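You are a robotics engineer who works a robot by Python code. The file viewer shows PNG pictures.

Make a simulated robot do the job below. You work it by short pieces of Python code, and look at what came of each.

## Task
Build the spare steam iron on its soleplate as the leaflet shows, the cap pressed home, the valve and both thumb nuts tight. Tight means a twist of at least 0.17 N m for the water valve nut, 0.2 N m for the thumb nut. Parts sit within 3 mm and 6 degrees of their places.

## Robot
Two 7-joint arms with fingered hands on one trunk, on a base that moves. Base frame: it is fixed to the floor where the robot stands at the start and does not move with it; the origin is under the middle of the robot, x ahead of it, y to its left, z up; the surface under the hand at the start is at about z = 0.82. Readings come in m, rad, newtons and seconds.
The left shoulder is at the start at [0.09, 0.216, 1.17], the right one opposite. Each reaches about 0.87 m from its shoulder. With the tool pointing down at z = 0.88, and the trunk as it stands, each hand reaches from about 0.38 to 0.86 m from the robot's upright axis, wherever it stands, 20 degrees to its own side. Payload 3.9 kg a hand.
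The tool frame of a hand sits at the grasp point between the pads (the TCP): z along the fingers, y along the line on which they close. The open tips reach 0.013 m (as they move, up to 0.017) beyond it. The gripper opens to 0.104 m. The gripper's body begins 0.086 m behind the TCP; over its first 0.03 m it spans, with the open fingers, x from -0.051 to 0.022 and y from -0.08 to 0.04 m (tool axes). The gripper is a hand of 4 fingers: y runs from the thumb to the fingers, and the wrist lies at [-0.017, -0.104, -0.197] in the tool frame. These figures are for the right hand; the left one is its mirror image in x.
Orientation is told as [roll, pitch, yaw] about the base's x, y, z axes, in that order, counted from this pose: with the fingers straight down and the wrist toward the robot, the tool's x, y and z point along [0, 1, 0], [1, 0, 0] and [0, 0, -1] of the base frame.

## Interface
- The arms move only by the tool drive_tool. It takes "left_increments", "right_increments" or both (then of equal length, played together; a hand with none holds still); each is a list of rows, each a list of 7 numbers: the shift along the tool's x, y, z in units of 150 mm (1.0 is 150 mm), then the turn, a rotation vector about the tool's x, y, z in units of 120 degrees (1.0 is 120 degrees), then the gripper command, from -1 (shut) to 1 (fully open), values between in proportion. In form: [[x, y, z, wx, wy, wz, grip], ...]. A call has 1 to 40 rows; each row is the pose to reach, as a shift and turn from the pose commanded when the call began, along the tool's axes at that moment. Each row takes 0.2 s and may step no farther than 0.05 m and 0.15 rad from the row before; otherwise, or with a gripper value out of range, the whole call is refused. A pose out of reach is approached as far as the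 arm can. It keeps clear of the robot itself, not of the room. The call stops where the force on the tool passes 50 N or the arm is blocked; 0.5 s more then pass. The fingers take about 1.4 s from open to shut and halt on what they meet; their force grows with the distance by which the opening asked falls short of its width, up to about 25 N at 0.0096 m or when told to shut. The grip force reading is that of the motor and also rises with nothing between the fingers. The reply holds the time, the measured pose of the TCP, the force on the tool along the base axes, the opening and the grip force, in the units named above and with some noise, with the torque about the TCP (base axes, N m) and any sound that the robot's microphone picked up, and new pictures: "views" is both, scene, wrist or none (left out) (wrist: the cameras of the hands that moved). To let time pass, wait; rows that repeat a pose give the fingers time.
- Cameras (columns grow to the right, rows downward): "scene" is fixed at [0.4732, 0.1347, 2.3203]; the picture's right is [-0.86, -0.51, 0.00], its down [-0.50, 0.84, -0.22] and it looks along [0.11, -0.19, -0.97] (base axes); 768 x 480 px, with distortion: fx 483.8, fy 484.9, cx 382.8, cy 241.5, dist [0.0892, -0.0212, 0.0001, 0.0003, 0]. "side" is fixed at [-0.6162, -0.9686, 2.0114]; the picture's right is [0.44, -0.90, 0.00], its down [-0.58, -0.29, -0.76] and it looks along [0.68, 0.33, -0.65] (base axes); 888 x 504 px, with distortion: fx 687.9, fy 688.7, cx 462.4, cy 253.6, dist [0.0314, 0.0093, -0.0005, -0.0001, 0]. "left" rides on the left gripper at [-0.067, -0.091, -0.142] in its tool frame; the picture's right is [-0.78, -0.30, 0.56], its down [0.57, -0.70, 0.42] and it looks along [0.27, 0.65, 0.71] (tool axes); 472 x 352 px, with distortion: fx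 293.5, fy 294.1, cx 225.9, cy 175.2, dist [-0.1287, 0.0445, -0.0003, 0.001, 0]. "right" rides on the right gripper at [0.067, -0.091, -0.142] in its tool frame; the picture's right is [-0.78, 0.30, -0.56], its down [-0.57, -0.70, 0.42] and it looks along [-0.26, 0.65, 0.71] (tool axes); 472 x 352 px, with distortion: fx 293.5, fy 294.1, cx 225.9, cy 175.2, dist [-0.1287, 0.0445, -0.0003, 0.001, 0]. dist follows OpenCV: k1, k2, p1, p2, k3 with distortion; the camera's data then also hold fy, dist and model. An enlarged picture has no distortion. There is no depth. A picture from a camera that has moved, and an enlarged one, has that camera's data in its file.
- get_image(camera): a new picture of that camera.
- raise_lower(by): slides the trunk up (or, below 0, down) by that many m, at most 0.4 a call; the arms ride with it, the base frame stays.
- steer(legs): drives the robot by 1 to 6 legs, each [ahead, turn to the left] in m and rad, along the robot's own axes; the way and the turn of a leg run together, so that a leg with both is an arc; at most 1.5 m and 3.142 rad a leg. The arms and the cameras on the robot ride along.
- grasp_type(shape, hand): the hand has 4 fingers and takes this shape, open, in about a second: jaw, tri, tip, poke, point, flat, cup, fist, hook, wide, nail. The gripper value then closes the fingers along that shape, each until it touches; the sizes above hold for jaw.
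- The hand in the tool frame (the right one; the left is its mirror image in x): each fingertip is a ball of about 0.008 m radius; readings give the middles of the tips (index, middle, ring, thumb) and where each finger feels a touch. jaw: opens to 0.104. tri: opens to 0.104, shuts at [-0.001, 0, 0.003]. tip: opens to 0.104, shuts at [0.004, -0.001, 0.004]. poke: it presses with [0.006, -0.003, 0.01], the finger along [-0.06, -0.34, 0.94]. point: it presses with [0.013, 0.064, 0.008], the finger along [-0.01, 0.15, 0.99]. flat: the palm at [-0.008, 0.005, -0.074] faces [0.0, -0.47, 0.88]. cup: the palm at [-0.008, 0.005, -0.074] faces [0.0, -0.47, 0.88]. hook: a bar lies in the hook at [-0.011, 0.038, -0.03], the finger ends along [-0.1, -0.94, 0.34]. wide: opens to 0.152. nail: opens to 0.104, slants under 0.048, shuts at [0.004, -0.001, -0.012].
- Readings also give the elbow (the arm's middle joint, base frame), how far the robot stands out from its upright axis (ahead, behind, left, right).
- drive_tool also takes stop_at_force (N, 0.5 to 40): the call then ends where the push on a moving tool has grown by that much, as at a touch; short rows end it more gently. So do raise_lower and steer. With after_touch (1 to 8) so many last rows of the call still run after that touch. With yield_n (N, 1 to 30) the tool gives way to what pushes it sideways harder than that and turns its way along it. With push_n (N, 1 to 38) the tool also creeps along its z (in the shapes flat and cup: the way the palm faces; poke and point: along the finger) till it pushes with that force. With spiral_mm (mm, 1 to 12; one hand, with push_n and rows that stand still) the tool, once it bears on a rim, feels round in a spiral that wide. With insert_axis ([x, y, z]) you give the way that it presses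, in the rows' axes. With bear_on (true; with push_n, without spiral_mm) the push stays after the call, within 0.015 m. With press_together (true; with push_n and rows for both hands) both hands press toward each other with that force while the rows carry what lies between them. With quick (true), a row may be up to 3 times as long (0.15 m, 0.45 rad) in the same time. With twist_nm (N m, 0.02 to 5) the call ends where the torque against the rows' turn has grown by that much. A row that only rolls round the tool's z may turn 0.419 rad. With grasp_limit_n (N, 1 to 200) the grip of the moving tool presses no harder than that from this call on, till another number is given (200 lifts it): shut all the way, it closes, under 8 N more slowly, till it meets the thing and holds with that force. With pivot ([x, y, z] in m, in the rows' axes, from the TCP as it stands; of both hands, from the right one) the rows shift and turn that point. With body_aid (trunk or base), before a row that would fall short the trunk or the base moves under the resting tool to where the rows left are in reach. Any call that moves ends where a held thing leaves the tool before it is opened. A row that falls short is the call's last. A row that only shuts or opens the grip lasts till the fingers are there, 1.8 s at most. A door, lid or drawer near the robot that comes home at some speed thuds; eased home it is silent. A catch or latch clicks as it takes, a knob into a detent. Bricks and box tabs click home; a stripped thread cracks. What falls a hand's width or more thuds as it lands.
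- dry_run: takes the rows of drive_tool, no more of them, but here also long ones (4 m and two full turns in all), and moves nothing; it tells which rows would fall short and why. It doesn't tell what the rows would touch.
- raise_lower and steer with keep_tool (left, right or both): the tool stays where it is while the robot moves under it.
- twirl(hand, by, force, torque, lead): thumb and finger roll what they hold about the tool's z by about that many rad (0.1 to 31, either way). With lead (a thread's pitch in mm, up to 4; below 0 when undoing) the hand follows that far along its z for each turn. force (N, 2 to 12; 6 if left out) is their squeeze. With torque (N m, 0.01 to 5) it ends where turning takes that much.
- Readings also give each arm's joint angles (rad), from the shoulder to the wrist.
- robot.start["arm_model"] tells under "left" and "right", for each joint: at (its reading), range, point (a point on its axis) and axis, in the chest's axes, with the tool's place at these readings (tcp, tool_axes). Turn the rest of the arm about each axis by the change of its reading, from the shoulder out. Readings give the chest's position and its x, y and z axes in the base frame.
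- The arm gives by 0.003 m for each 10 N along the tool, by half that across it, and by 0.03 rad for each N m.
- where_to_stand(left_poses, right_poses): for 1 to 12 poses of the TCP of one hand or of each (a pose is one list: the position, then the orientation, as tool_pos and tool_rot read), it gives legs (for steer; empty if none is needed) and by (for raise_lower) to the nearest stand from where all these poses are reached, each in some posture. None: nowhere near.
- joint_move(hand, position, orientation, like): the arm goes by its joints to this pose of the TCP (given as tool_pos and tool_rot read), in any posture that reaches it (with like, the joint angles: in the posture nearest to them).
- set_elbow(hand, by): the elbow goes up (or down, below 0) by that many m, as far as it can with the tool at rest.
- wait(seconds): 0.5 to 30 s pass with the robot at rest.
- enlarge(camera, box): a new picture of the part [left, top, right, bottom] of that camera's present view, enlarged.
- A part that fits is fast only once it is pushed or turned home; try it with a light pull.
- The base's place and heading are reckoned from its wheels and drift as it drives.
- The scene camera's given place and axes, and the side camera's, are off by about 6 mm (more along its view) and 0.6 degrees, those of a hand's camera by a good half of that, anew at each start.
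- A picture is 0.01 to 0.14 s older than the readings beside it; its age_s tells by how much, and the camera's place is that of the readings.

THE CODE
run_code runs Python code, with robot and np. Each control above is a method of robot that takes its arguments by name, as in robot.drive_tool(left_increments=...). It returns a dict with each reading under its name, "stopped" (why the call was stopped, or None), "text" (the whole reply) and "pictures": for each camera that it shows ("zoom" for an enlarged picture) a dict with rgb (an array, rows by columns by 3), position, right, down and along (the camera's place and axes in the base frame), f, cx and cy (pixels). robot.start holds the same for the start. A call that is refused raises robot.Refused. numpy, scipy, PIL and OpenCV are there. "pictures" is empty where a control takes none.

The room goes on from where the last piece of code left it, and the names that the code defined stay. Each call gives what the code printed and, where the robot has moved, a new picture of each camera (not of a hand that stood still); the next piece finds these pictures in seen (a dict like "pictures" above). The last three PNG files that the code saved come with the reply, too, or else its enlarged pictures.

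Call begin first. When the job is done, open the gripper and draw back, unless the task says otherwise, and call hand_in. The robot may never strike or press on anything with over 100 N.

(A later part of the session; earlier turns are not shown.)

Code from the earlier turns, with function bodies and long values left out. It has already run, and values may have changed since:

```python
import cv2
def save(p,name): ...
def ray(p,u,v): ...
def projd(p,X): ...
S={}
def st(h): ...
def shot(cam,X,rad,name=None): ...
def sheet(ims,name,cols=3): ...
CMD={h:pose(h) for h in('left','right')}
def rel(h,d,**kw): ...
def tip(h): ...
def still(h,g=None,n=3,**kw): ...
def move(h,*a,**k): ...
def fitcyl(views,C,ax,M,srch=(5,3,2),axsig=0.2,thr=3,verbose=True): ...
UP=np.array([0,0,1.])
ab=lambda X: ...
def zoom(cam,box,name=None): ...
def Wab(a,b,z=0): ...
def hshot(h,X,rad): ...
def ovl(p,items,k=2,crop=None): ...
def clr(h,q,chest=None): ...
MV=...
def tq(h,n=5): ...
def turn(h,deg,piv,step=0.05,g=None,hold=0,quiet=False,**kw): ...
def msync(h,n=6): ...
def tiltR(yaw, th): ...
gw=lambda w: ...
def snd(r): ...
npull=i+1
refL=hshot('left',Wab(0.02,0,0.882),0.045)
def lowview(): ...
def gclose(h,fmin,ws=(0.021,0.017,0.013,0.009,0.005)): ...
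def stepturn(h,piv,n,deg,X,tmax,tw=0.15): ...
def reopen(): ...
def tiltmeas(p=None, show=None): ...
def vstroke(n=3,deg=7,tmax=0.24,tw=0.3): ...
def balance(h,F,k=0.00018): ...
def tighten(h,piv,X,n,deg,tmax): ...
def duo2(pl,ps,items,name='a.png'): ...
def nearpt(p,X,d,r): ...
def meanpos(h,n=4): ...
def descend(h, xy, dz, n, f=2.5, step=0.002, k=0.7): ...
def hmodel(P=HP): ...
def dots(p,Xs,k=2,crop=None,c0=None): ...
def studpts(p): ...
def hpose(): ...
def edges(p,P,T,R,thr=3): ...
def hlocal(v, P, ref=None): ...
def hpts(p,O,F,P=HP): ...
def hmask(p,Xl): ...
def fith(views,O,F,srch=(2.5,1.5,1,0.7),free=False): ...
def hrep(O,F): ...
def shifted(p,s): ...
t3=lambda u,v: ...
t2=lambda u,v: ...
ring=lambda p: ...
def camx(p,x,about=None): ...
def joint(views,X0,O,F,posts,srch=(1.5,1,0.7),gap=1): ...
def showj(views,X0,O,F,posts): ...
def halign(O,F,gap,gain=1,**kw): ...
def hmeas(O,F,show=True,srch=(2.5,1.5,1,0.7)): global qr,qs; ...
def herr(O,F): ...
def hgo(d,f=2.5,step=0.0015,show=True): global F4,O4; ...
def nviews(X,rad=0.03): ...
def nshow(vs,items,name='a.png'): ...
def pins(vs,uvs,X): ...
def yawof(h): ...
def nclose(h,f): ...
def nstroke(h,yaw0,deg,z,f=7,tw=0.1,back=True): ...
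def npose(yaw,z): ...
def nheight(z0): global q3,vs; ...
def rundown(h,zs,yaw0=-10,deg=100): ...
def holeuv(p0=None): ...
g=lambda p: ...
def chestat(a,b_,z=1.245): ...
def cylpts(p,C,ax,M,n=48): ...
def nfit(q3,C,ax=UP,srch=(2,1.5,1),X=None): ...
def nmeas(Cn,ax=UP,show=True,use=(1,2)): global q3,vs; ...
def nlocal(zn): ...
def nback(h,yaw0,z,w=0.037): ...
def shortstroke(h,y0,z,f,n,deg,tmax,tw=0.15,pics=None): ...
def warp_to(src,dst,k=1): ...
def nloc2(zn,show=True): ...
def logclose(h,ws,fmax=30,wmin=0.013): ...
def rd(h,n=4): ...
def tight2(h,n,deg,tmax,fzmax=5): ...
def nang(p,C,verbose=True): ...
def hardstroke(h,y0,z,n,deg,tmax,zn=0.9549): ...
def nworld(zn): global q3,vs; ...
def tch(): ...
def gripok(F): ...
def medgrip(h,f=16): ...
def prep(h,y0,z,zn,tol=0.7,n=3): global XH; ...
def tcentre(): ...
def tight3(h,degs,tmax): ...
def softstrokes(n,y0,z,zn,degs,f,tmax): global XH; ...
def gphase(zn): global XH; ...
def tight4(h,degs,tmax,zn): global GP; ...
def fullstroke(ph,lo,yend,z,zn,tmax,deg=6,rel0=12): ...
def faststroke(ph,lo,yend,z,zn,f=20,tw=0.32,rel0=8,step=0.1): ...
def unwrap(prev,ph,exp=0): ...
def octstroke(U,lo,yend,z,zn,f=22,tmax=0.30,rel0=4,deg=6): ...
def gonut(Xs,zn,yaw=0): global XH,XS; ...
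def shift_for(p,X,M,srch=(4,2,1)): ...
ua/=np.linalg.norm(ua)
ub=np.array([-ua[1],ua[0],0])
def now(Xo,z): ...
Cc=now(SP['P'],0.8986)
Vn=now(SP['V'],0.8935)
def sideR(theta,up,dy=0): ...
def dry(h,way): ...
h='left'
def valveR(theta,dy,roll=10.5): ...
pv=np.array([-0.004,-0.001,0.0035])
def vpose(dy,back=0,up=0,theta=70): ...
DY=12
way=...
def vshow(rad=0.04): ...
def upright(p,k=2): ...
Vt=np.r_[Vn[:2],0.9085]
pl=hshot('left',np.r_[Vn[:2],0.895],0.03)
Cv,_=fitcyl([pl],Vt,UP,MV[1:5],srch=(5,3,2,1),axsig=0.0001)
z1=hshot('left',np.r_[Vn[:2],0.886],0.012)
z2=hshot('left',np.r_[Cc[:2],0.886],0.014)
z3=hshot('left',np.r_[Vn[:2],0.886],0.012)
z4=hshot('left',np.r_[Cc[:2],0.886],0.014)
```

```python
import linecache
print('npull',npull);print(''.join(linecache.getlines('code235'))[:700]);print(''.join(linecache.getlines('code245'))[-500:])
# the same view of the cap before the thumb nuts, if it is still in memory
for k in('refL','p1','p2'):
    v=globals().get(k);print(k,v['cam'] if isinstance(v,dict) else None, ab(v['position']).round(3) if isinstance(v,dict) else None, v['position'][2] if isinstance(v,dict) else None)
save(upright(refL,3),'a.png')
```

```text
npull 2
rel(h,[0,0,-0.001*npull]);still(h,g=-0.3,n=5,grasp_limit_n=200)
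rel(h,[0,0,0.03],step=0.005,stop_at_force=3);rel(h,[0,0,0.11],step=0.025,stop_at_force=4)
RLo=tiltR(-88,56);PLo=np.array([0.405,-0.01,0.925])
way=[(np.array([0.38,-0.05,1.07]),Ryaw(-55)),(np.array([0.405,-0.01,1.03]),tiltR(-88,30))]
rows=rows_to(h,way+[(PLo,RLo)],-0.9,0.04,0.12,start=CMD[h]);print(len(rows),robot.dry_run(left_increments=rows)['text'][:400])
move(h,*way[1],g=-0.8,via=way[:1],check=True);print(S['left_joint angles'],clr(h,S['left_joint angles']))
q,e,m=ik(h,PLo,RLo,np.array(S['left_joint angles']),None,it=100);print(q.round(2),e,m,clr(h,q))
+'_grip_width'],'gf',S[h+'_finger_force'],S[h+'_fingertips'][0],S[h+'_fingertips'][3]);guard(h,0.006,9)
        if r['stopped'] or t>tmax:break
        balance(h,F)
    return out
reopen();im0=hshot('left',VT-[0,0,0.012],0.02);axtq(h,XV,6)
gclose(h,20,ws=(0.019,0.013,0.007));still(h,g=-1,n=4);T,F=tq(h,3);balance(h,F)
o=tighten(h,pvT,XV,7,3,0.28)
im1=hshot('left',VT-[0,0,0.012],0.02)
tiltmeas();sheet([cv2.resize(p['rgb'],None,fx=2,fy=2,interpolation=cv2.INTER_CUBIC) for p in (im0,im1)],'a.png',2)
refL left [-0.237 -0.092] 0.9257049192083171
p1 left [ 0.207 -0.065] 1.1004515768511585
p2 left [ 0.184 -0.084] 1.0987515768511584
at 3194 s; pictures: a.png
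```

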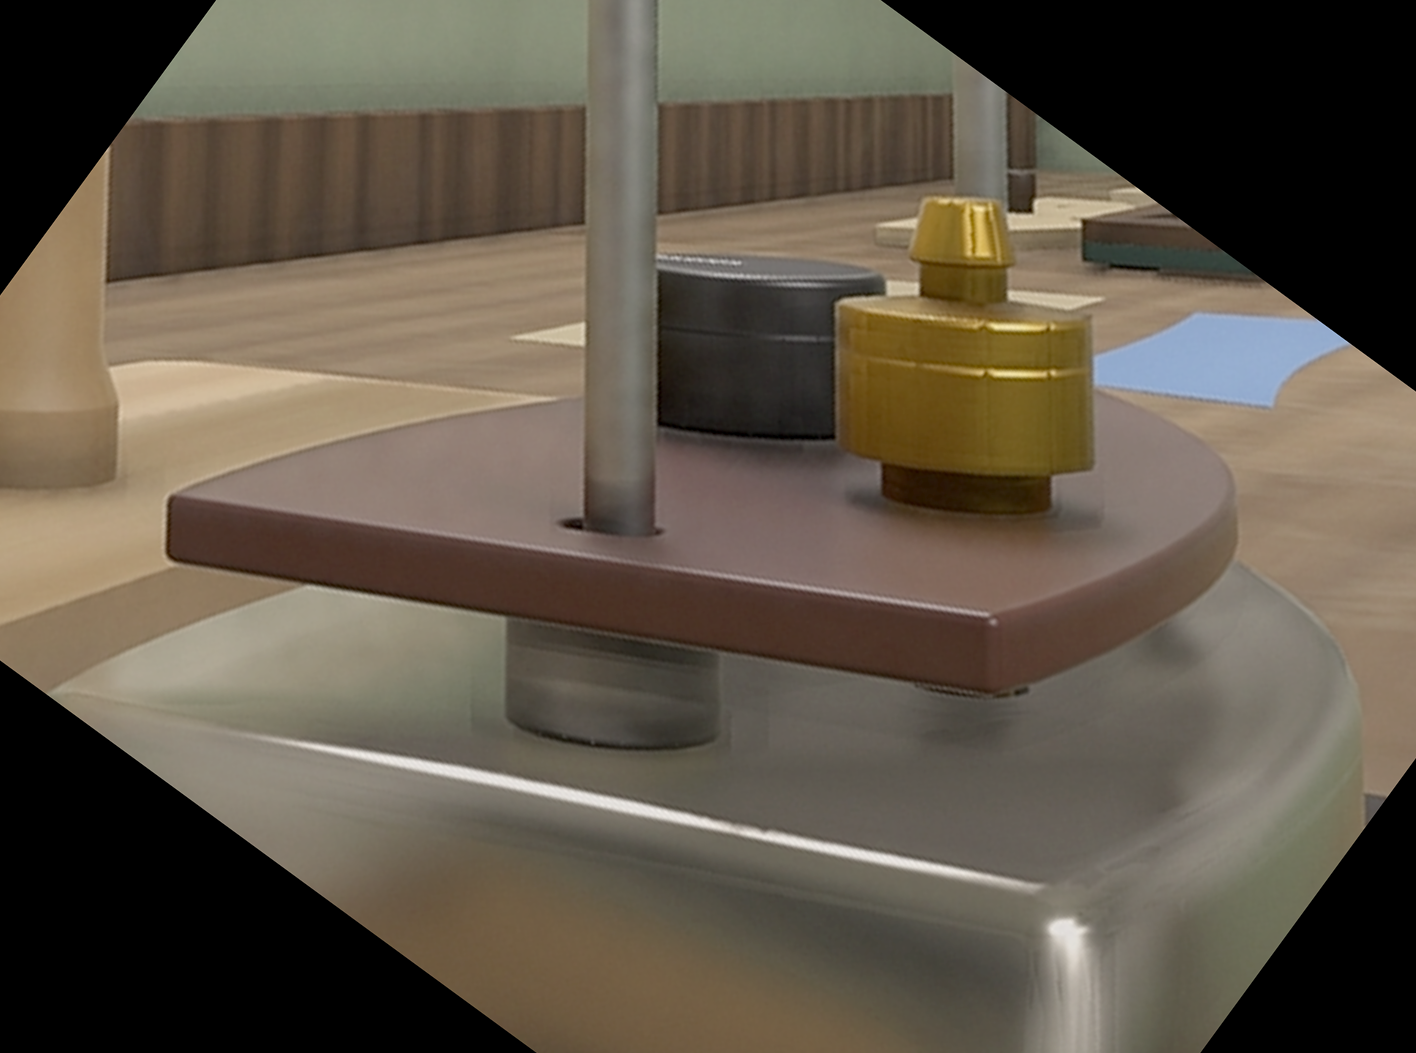

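```python
Vn=np.array([0.3263,-0.1237,0.8942])
move(h,*vpose(DY,0.03,0.003),stop_at_force=3)
move(h,*vpose(DY,0.016,0.001),step=0.004,stop_at_force=2.5);st(h);msync(h,2)
def vcheck():
    pl=hshot('left',np.r_[Vn[:2],0.895],0.035);P,R=CMD[h];tp=[P+R@np.array(S[h+'_fingertips'][i]) for i in(0,3)]
    Cv,_=fitcyl([pl],np.r_[Vn[:2],0.9097],UP,MV[1:5],srch=(4,3,2,1),axsig=0.0001,verbose=False)
    d=Cv-pl['position'];d/=np.linalg.norm(d)
    print('nut top (hand frame)',Cv.round(4),' tips rel nut (a,b,z) mm',[np.round([(t-Cv)@ua*1e3,(t-Cv)@ub*1e3,(t[2]-Cv[2]+0.0168)*1e3],1) for t in tp])
    b=hshot('right',Vn+[0,0,0.003]-0.01*ub,0.035);c=shot('side',Vn-0.01*ub,0.04)
    sheet([ovl(pl,[(Cv,UP,MV)],2),upright(b,2)],'a.png',2);save(cv2.resize(c['rgb'],None,fx=2,fy=2,interpolation=cv2.INTER_CUBIC)[150:850,450:1350],'b.png');return Cv
Cv=vcheck()
```

```text
left pos [ 0.3079 -0.1227  0.9007] rpy [ 69.61  -9.97 -88.55] F [-0.6, 0.7, 0.0] T [0.03, -0.01, 0.02] w 0.0329 gf 0.0 stop None
msync [ 0.3078 -0.1226  0.9007] [ 69.67 -10.   -88.55]
nut top (hand frame) [ 0.3398 -0.1299  0.911 ]  tips rel nut (a,b,z) mm [array([ 23.8, -25.6,   1.5]), array([-23.7, -37.2,   0.4])]
at 3197 s; pictures: scene, left, side, a.png, b.png
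```

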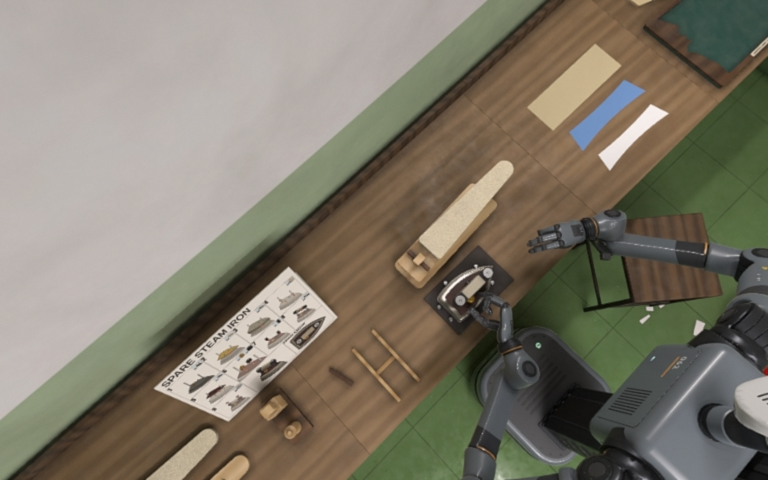

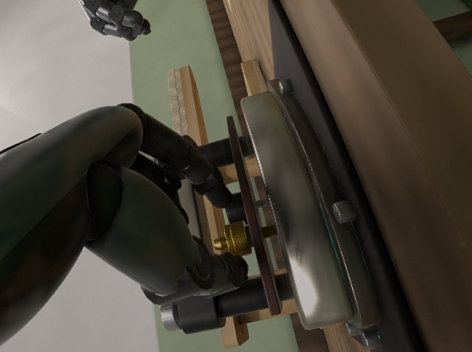

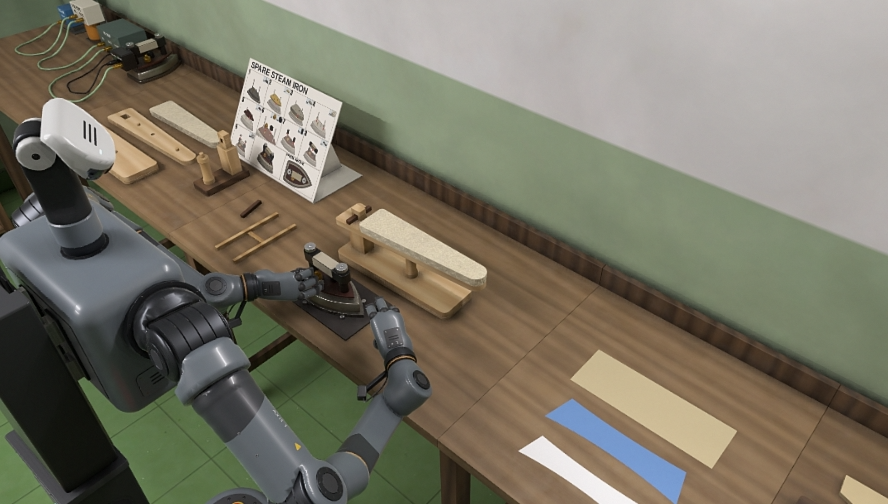

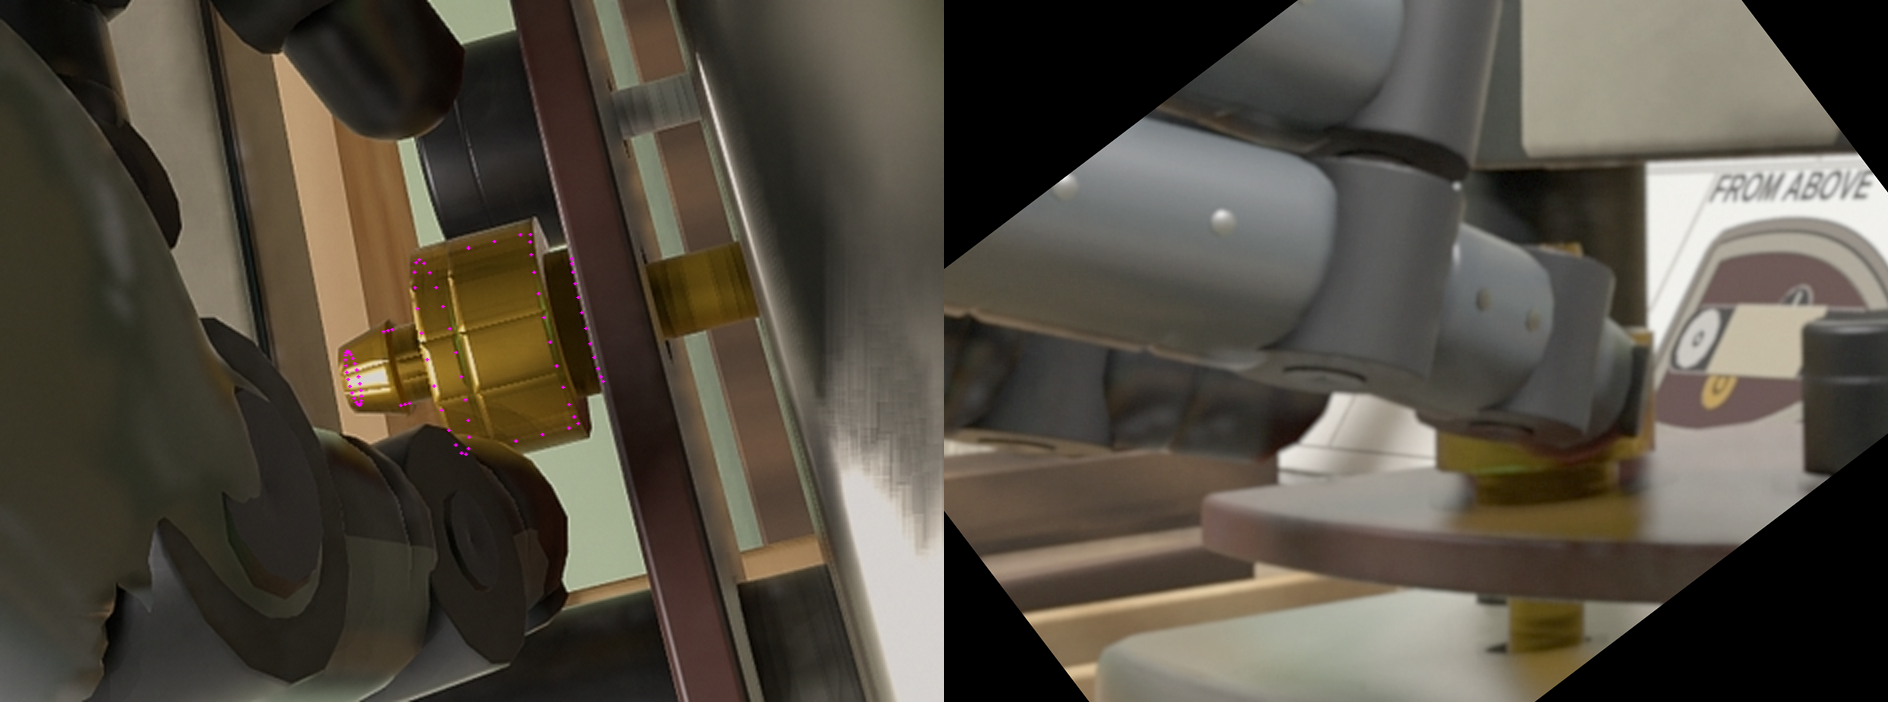

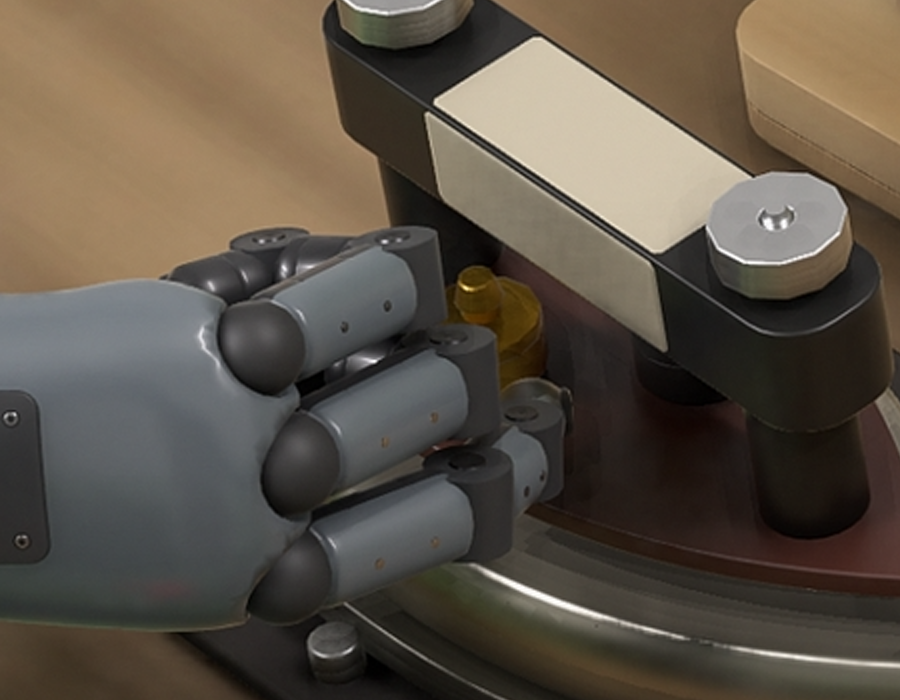

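```python
Vn=np.array([0.3271,-0.1233,0.8938])
r=move(h,*vpose(DY,0,0),step=0.002,stop_at_force=2.5);st(h);tip(h)
def vcheck():
    pl=hshot('left',np.r_[Vn[:2],0.895],0.035);P,R=CMD[h];tp=[P+R@np.array(S[h+'_fingertips'][i]) for i in(0,3)]
    print('tips rel nut (a,b,z) mm',[np.round([(t-Vn)@ua*1e3,(t-Vn)@ub*1e3,(t[2]-0.8929)*1e3],1) for t in tp])
    b=hshot('right',Vn+[0,0,0.003],0.035);c=shot('side',Vn,0.04);sc=shot('scene',Vn,0.04)
    ball=[('full',0.008,0)]
    sheet([ovl(pl,[(np.r_[Vn[:2],0.9097],UP,MV)],2),upright(b,2)],'a.png',2)
    sheet([ovl(c,[(tp[0],UP,ball),(tp[1],UP,ball),(np.r_[Vn[:2],0.9085],UP,MV[:2])],3,(900,700)),ovl(sc,[(tp[0],UP,ball),(tp[1],UP,ball),(np.r_[Vn[:2],0.9085],UP,MV[:2])],4,(900,700))],'b.png',2);return pl
pl0=vcheck()
```

```text
left pos [ 0.3261 -0.1241  0.8988] rpy [ 69.5   -9.91 -89.07] F [-0.1, -0.6, -1.2] T [0.02, 0.01, -0.03] w 0.0329 gf 0.1 stop None
 tips [[-0.0083, 0.0227, 0.0038], [0.0105, -0.0032, -0.0457], [0.03, -0.0066, -0.0537], [-0.0007, -0.0256, 0.003]] touch None
tips rel nut (a,b,z) mm [array([23.5,  5.3,  0.9]), array([-24.1,  -6. ,  -0.1])]
at 3199 s; pictures: scene, left, side, a.png, b.png
```

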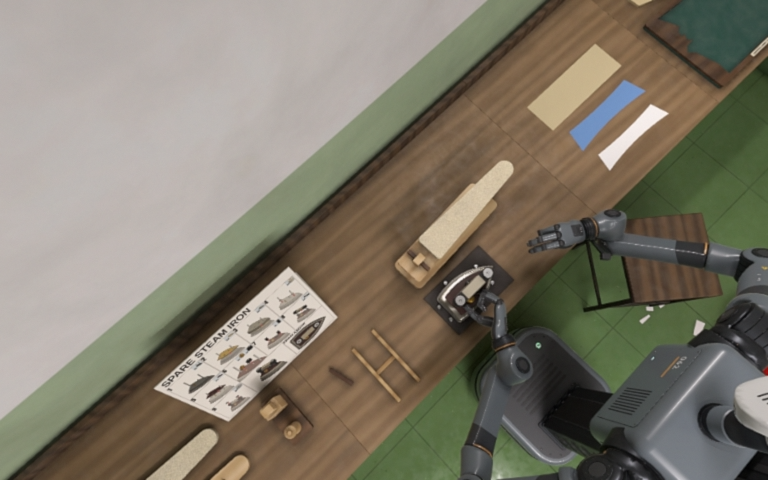

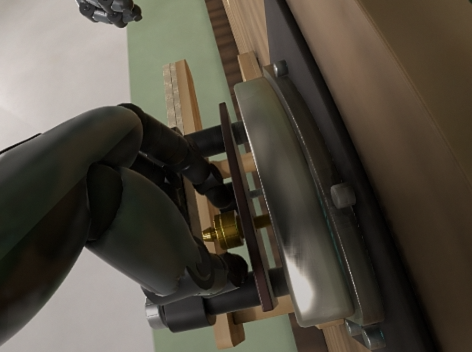

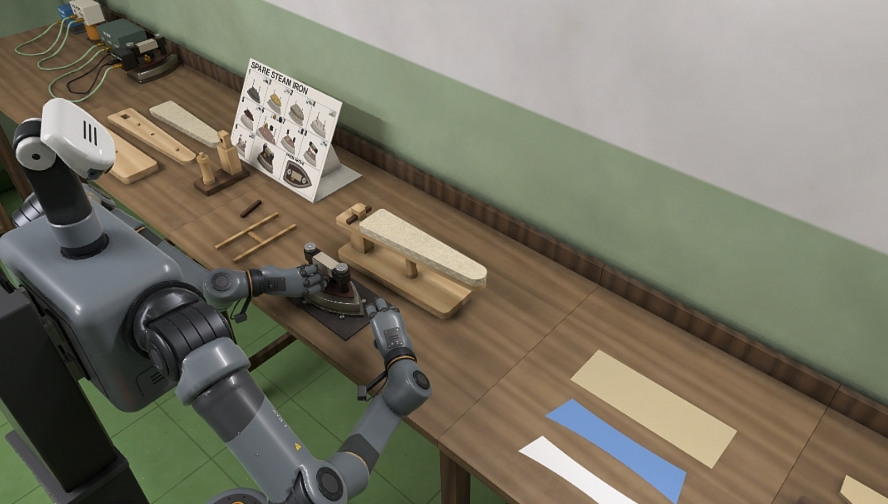

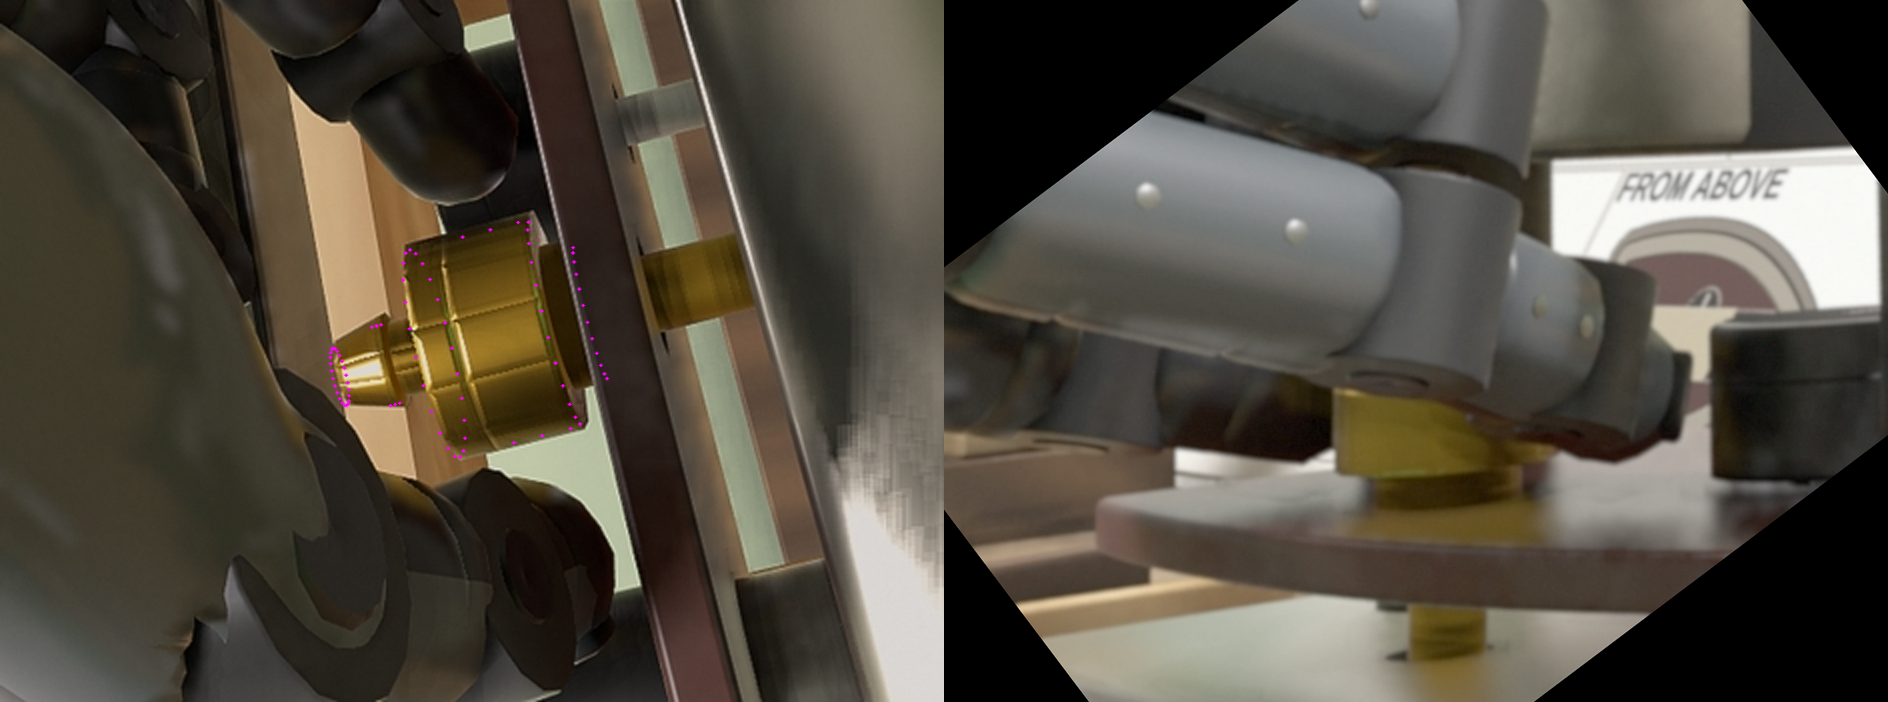

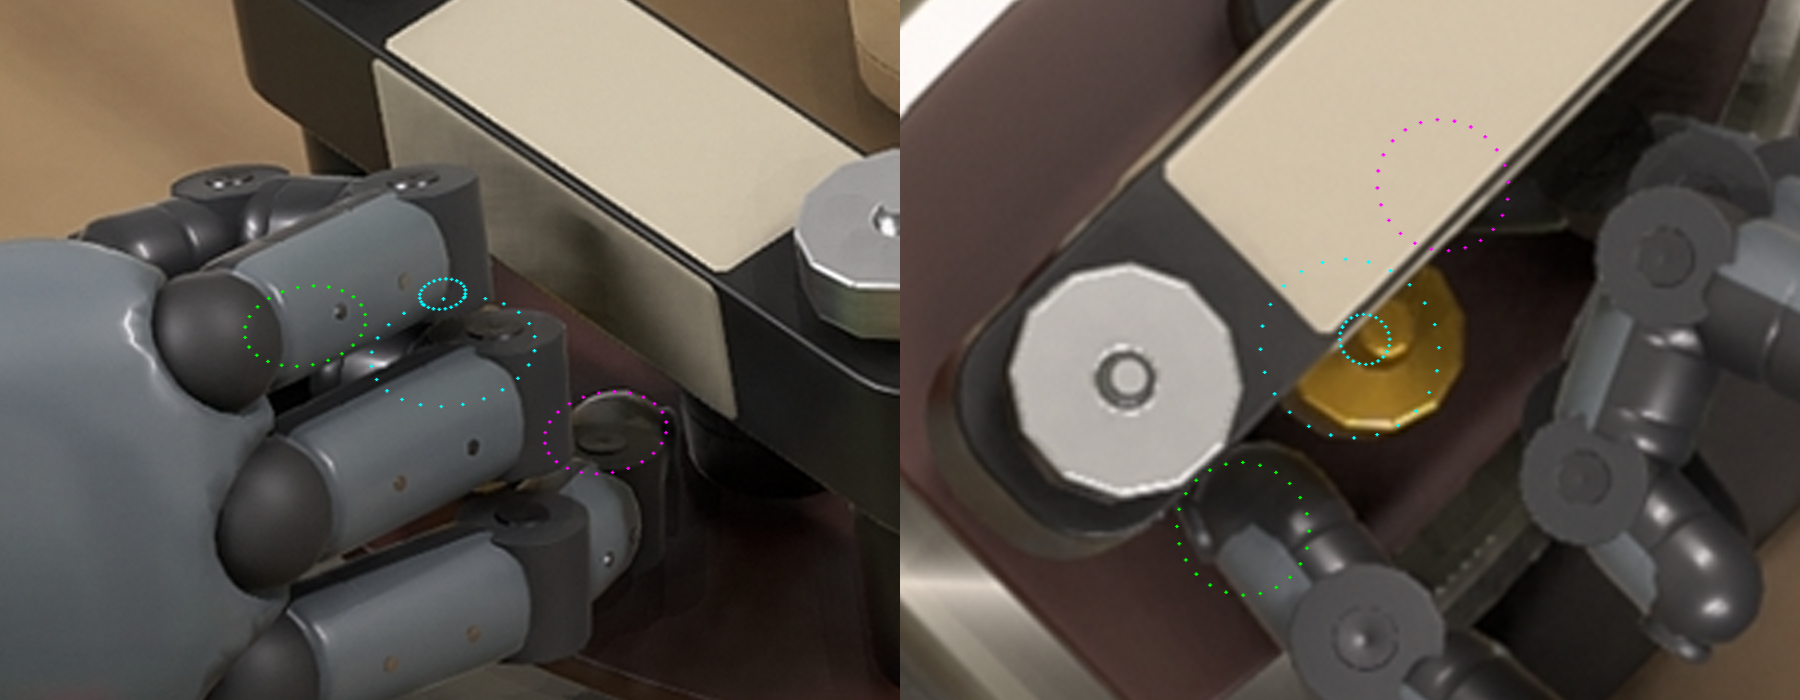

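```python
def vt():
    tc=S.get(h+'_touch');P,R=CMD[h]
    if tc is None:return None
    return [None if tc[i] is None else np.round([(P+R@np.array(tc[i])-Vn)@ua*1e3,(P+R@np.array(tc[i])-Vn)@ub*1e3,((P+R@np.array(tc[i]))[2]-0.8929)*1e3],0).astype(int).tolist() for i in(0,3)]
def vtq(n=4):
    T,F=tq(h,n);r_=-(CMD[h][1]@pv);return T[2]+r_[0]*F[1]-r_[1]*F[0],F
print('baseline',vtq(6))
for w in(0.026,0.0225,0.019,0.0155):
    still(h,g=gw(w),n=3,grasp_limit_n=200);F=np.array(S[h+'_ft_force'])
    print(w,'w',S[h+'_grip_width'],'gf',S[h+'_finger_force'],'F(a,b,z)',np.round([F@ua,F@ub,F[2]],1),vt())
    if S[h+'_finger_force']>8 or np.linalg.norm(F)>5:break
tip(h);print(vtq());pl1=vcheck()
```

```text
baseline (np.float64(-0.006847430742906043), array([-0.1333,  0.0833, -0.1167]))
0.026 w 0.0254 gf 2.0 F(a,b,z) [-1.7 -1.3 -0.4] [[12, 2, 1], [-11, -2, 2]]
0.0225 w 0.0206 gf 1.1 F(a,b,z) [-0.2 -1.3 -0.6] [[11, 3, 1], [-11, -3, 2]]
0.019 w 0.0207 gf 6.0 F(a,b,z) [-0.7 -0.5  0.3] [[12, 2, 1], [-12, -3, 2]]
0.0155 w 0.019 gf 10.7 F(a,b,z) [-1.3  0.3 -0.7] [[10, 2, 1], [-11, -3, 3]]
 tips [[-0.0077, 0.0152, 0.0047], [0.0107, -0.001, -0.0569], [0.0297, -0.0041, -0.0654], [0.0004, -0.0171, 0.0016]] touch [[-0.0062, 0.0093, 0.0031], None, None, [0.0, -0.0123, 0.0022]]
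(np.float64(0.0004185336083395056), array([-0.825,  1.025,  0.   ]))
tips rel nut (a,b,z) mm [array([17.5,  3.5,  0.3]), array([-16.5,  -4.6,   1.8])]
at 3209 s; pictures: scene, left, side, a.png, b.png
```

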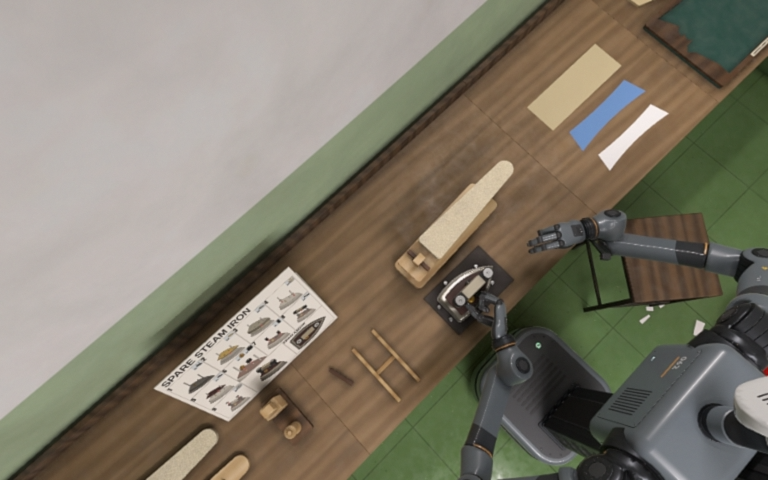

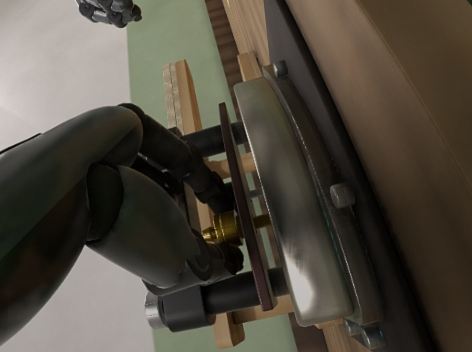

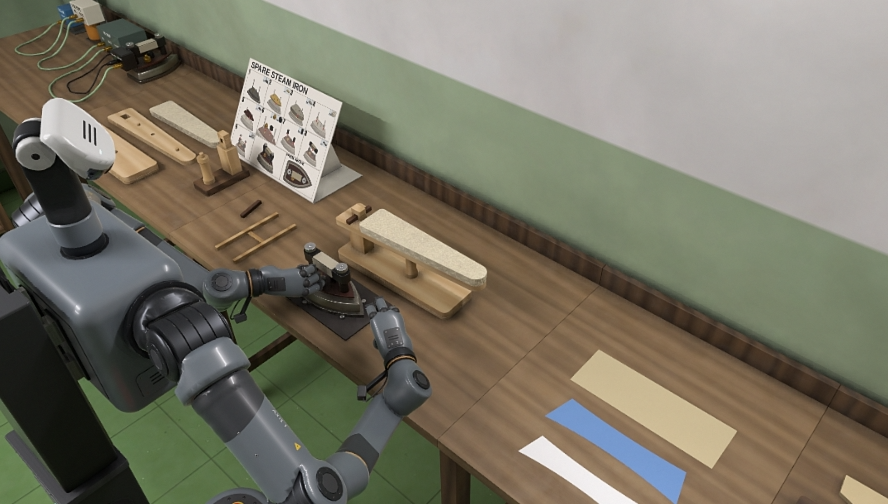

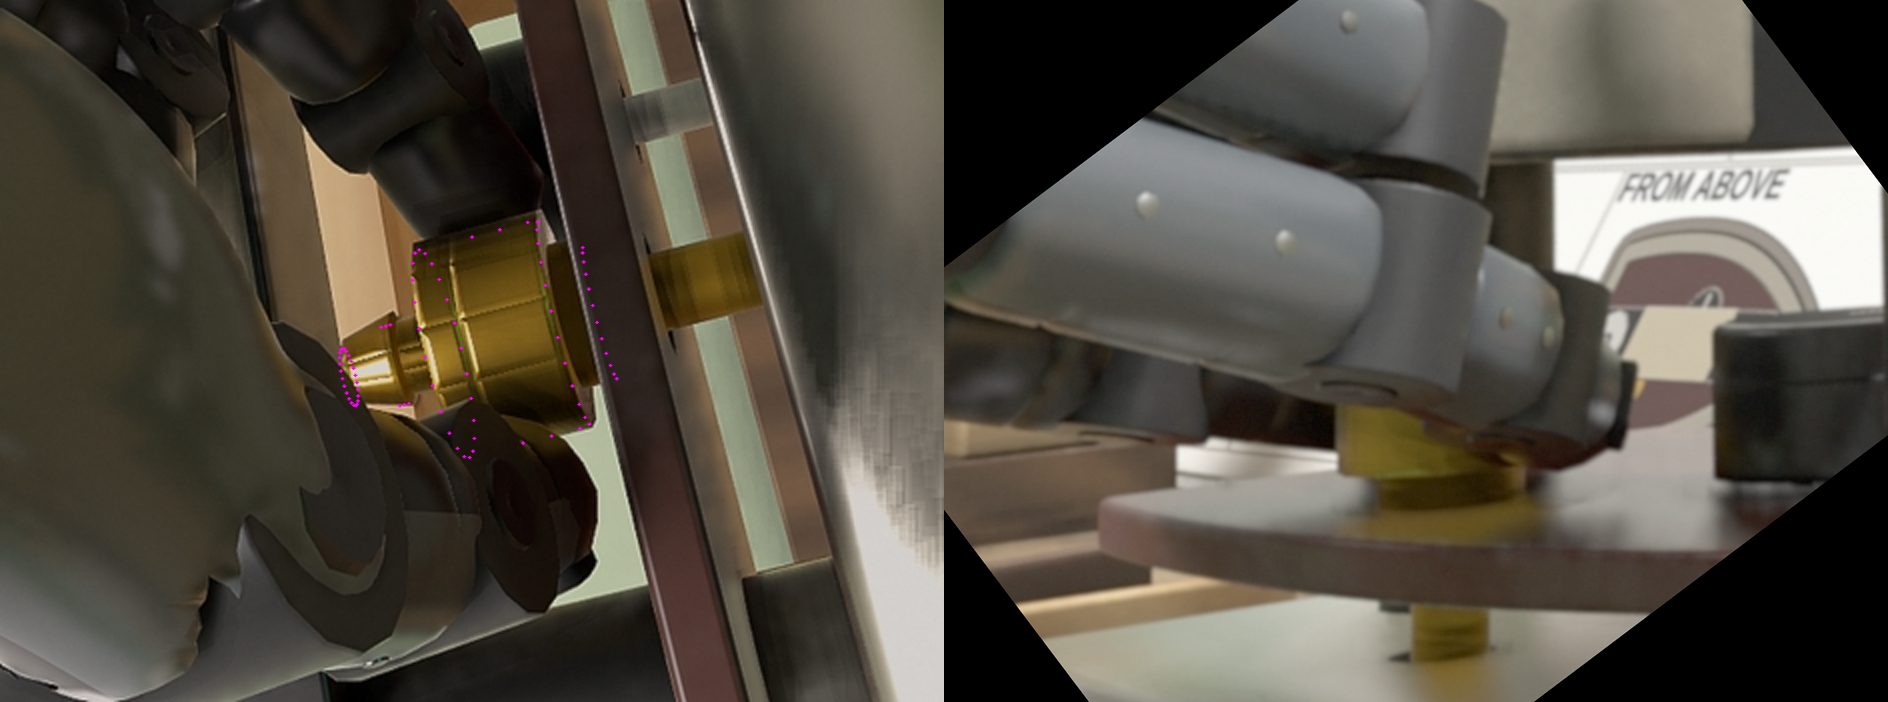

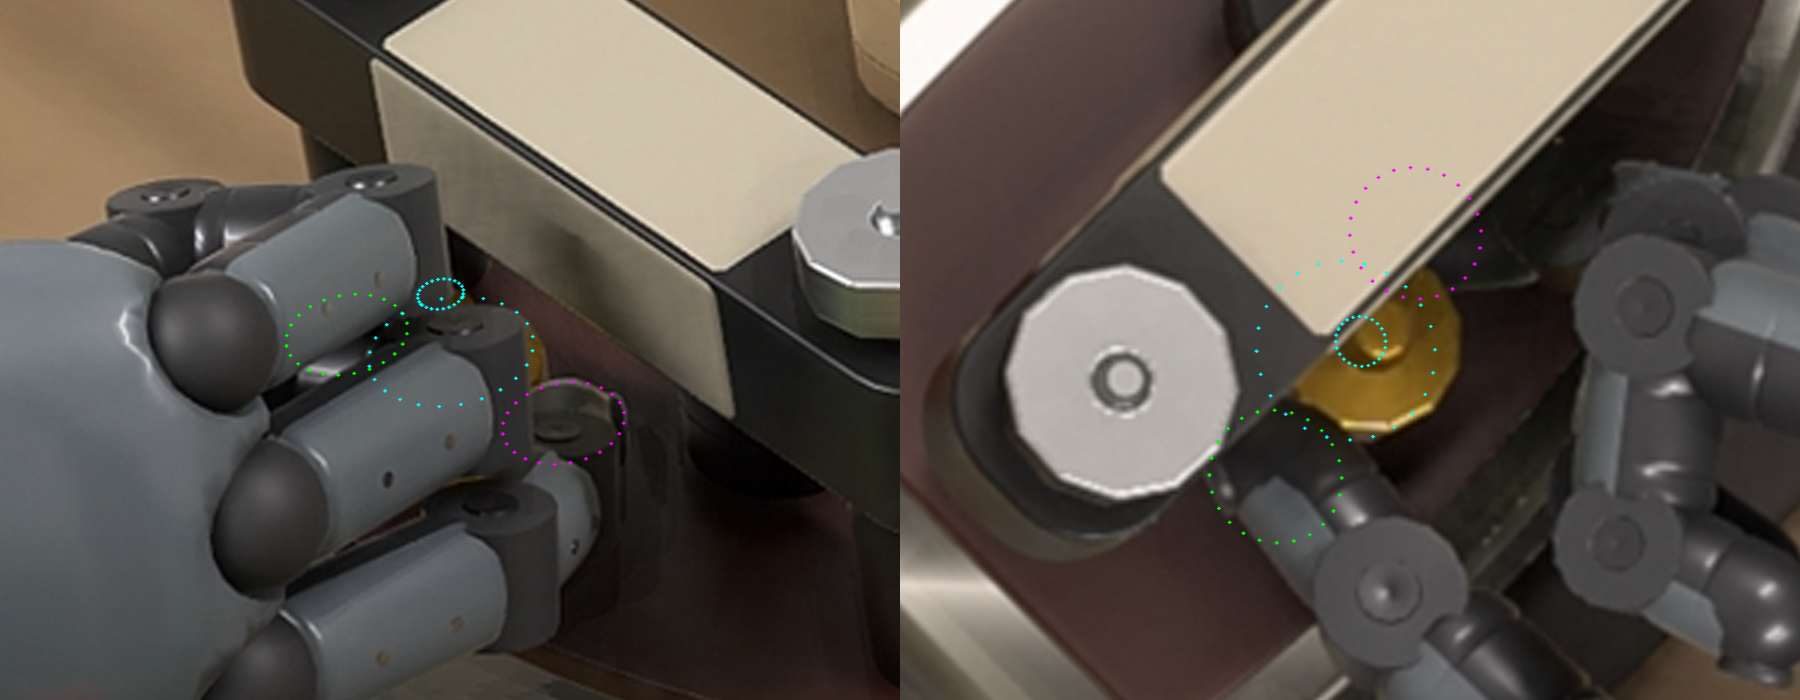

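```python
def topv():
    p=zoom('scene',[437,280,501,320]);return p
ref=topv();refl=hshot('left',np.r_[Vn[:2],0.893],0.016)
for w in(0.011,0.005):
    still(h,g=gw(w),n=3,grasp_limit_n=23)
t,F=vtq(3);print('w',S[h+'_grip_width'],'gf',S[h+'_finger_force'],'t %.3f'%t,np.round([F@ua,F@ub,F[2]],1),vt())
tot=0;shots=[ref]
if S[h+'_grip_width']>0.014 and np.linalg.norm(F)<5:
  for i in range(6):
    r=turn(h,2.5,pv,step=0.025,twist_nm=0.35,quiet=True);tot+=2.5;s_=snd(r);t,F=vtq(4)
    print(tot,'t %.3f'%t,'F(a,b,z)',np.round([F@ua,F@ub,F[2]],1),'w',S[h+'_grip_width'],'gf',S[h+'_finger_force'],vt(),s_)
    if r['stopped'] or s_ or t>0.235 or S[h+'_grip_width']<0.013 or np.linalg.norm(F)>6:break
now_=topv()
def cropv(p):
    u,v=projd(p,np.r_[Vn[:2],0.898]).astype(int);return cv2.resize(p['rgb'][v-50:v+50,u-55:u+65],None,fx=7,fy=7,interpolation=cv2.INTER_CUBIC)
sheet([cropv(ref),cropv(now_)],'a.png',2)
```

```text
w 0.017 gf 10.2 t -0.016 [-0.8 -1.4  0.2] [[12, 3, 1], [-11, -3, 2]]
2.5 t 0.036 F(a,b,z) [-0.7 -0.4  0.4] w 0.0171 gf 10.8 [[11, 1, 1], [-11, -3, 3]] []
5.0 t 0.100 F(a,b,z) [-1.2  0.3  0.2] w 0.016 gf 23.0 [[11, 1, 0], [-10, -1, 3]] []
7.5 t 0.168 F(a,b,z) [-2.6  0.2  0.2] w 0.016 gf 22.7 [[11, 0, 0], [-12, 0, 3]] []
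10.0 t 0.217 F(a,b,z) [-2.9  1.4 -0. ] w 0.0165 gf 23.1 [[12, -1, 0], [-12, 0, 3]] []
12.5 t 0.083 F(a,b,z) [-1.4  4.3 -0.2] w 0.0169 gf 22.7 [[12, -2, 1], [-11, -1, 3]] []
15.0 t 0.124 F(a,b,z) [-0.9  4.9  0.3] w 0.0167 gf 23.3 [[12, -2, 0], [-12, 0, 3]] []
at 3224 s; pictures: scene, left, side, a.png
```

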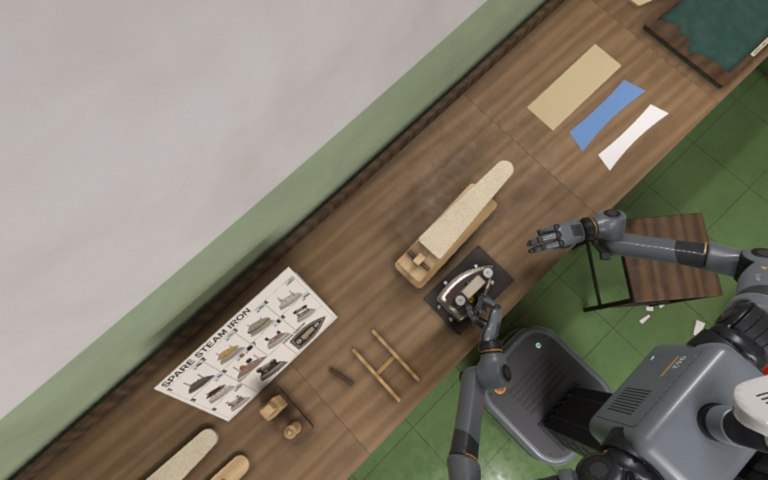

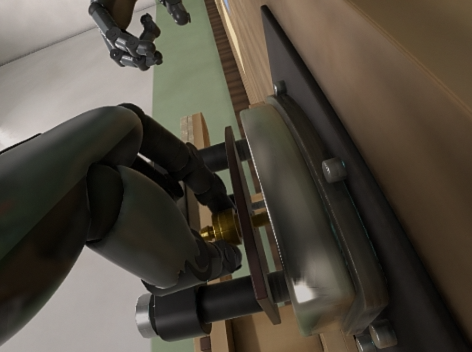

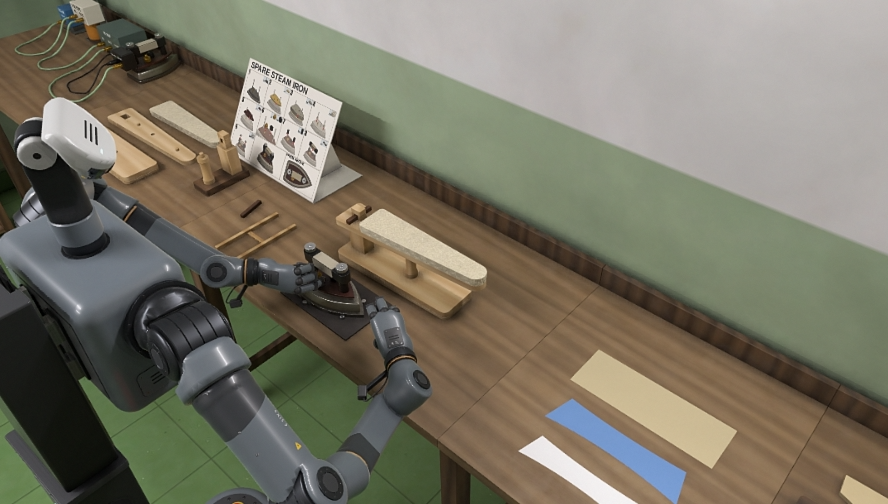

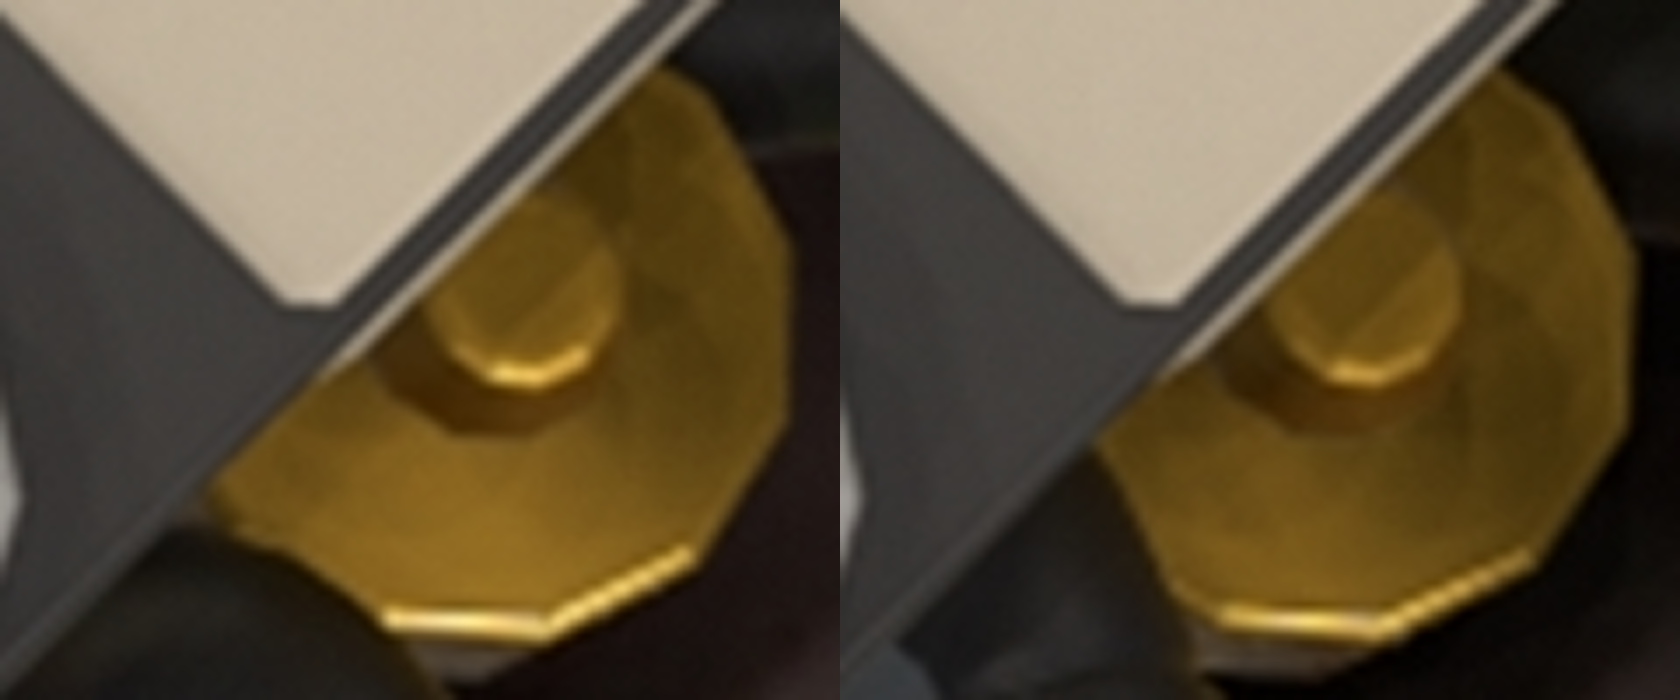

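```python
still(h,g=gw(0.028),n=4,grasp_limit_n=200);st(h);tip(h)
assert S[h+'_grip_width']>0.025
move(h,*vpose(DY-4,0.004,0.0005),astep=0.04,stop_at_force=3);st(h)
move(h,*vpose(DY-4,0.05,0.008),step=0.005,stop_at_force=3);st(h)
after=topv();sheet([cropv(ref),cropv(after)],'a.png',2)
msync(h,2);pS=hshot('left',Wab(0.055,0,0.885),0.075);save(upright(pS,3),'b.png')
```

```text
left pos [ 0.3283 -0.1245  0.8986] rpy [  69.5    -9.68 -103.85] F [-0.5, -0.4, -0.7] T [0.0, -0.03, 0.0] w 0.026 gf 0.1 stop None
 tips [[-0.0087, 0.0206, 0.0051], [0.0107, -0.0034, -0.0465], [0.0294, -0.0071, -0.0543], [0.0004, -0.0235, 0.0027]] touch None
left pos [ 0.3209 -0.124   0.8995] rpy [ 69.61  -9.63 -92.9 ] F [0.3, -0.4, 0.2] T [0.02, 0.04, 0.0] w 0.0259 gf 0.1 stop None
left pos [ 0.2767 -0.1187  0.9075] rpy [ 69.61  -9.63 -92.9 ] F [0.2, -0.6, -0.5] T [0.02, -0.01, 0.0] w 0.0259 gf 0.1 stop None
msync [ 0.2767 -0.1187  0.9073] [ 69.61  -9.63 -92.9 ]
at 3232 s; pictures: scene, left, side, a.png, b.png
```

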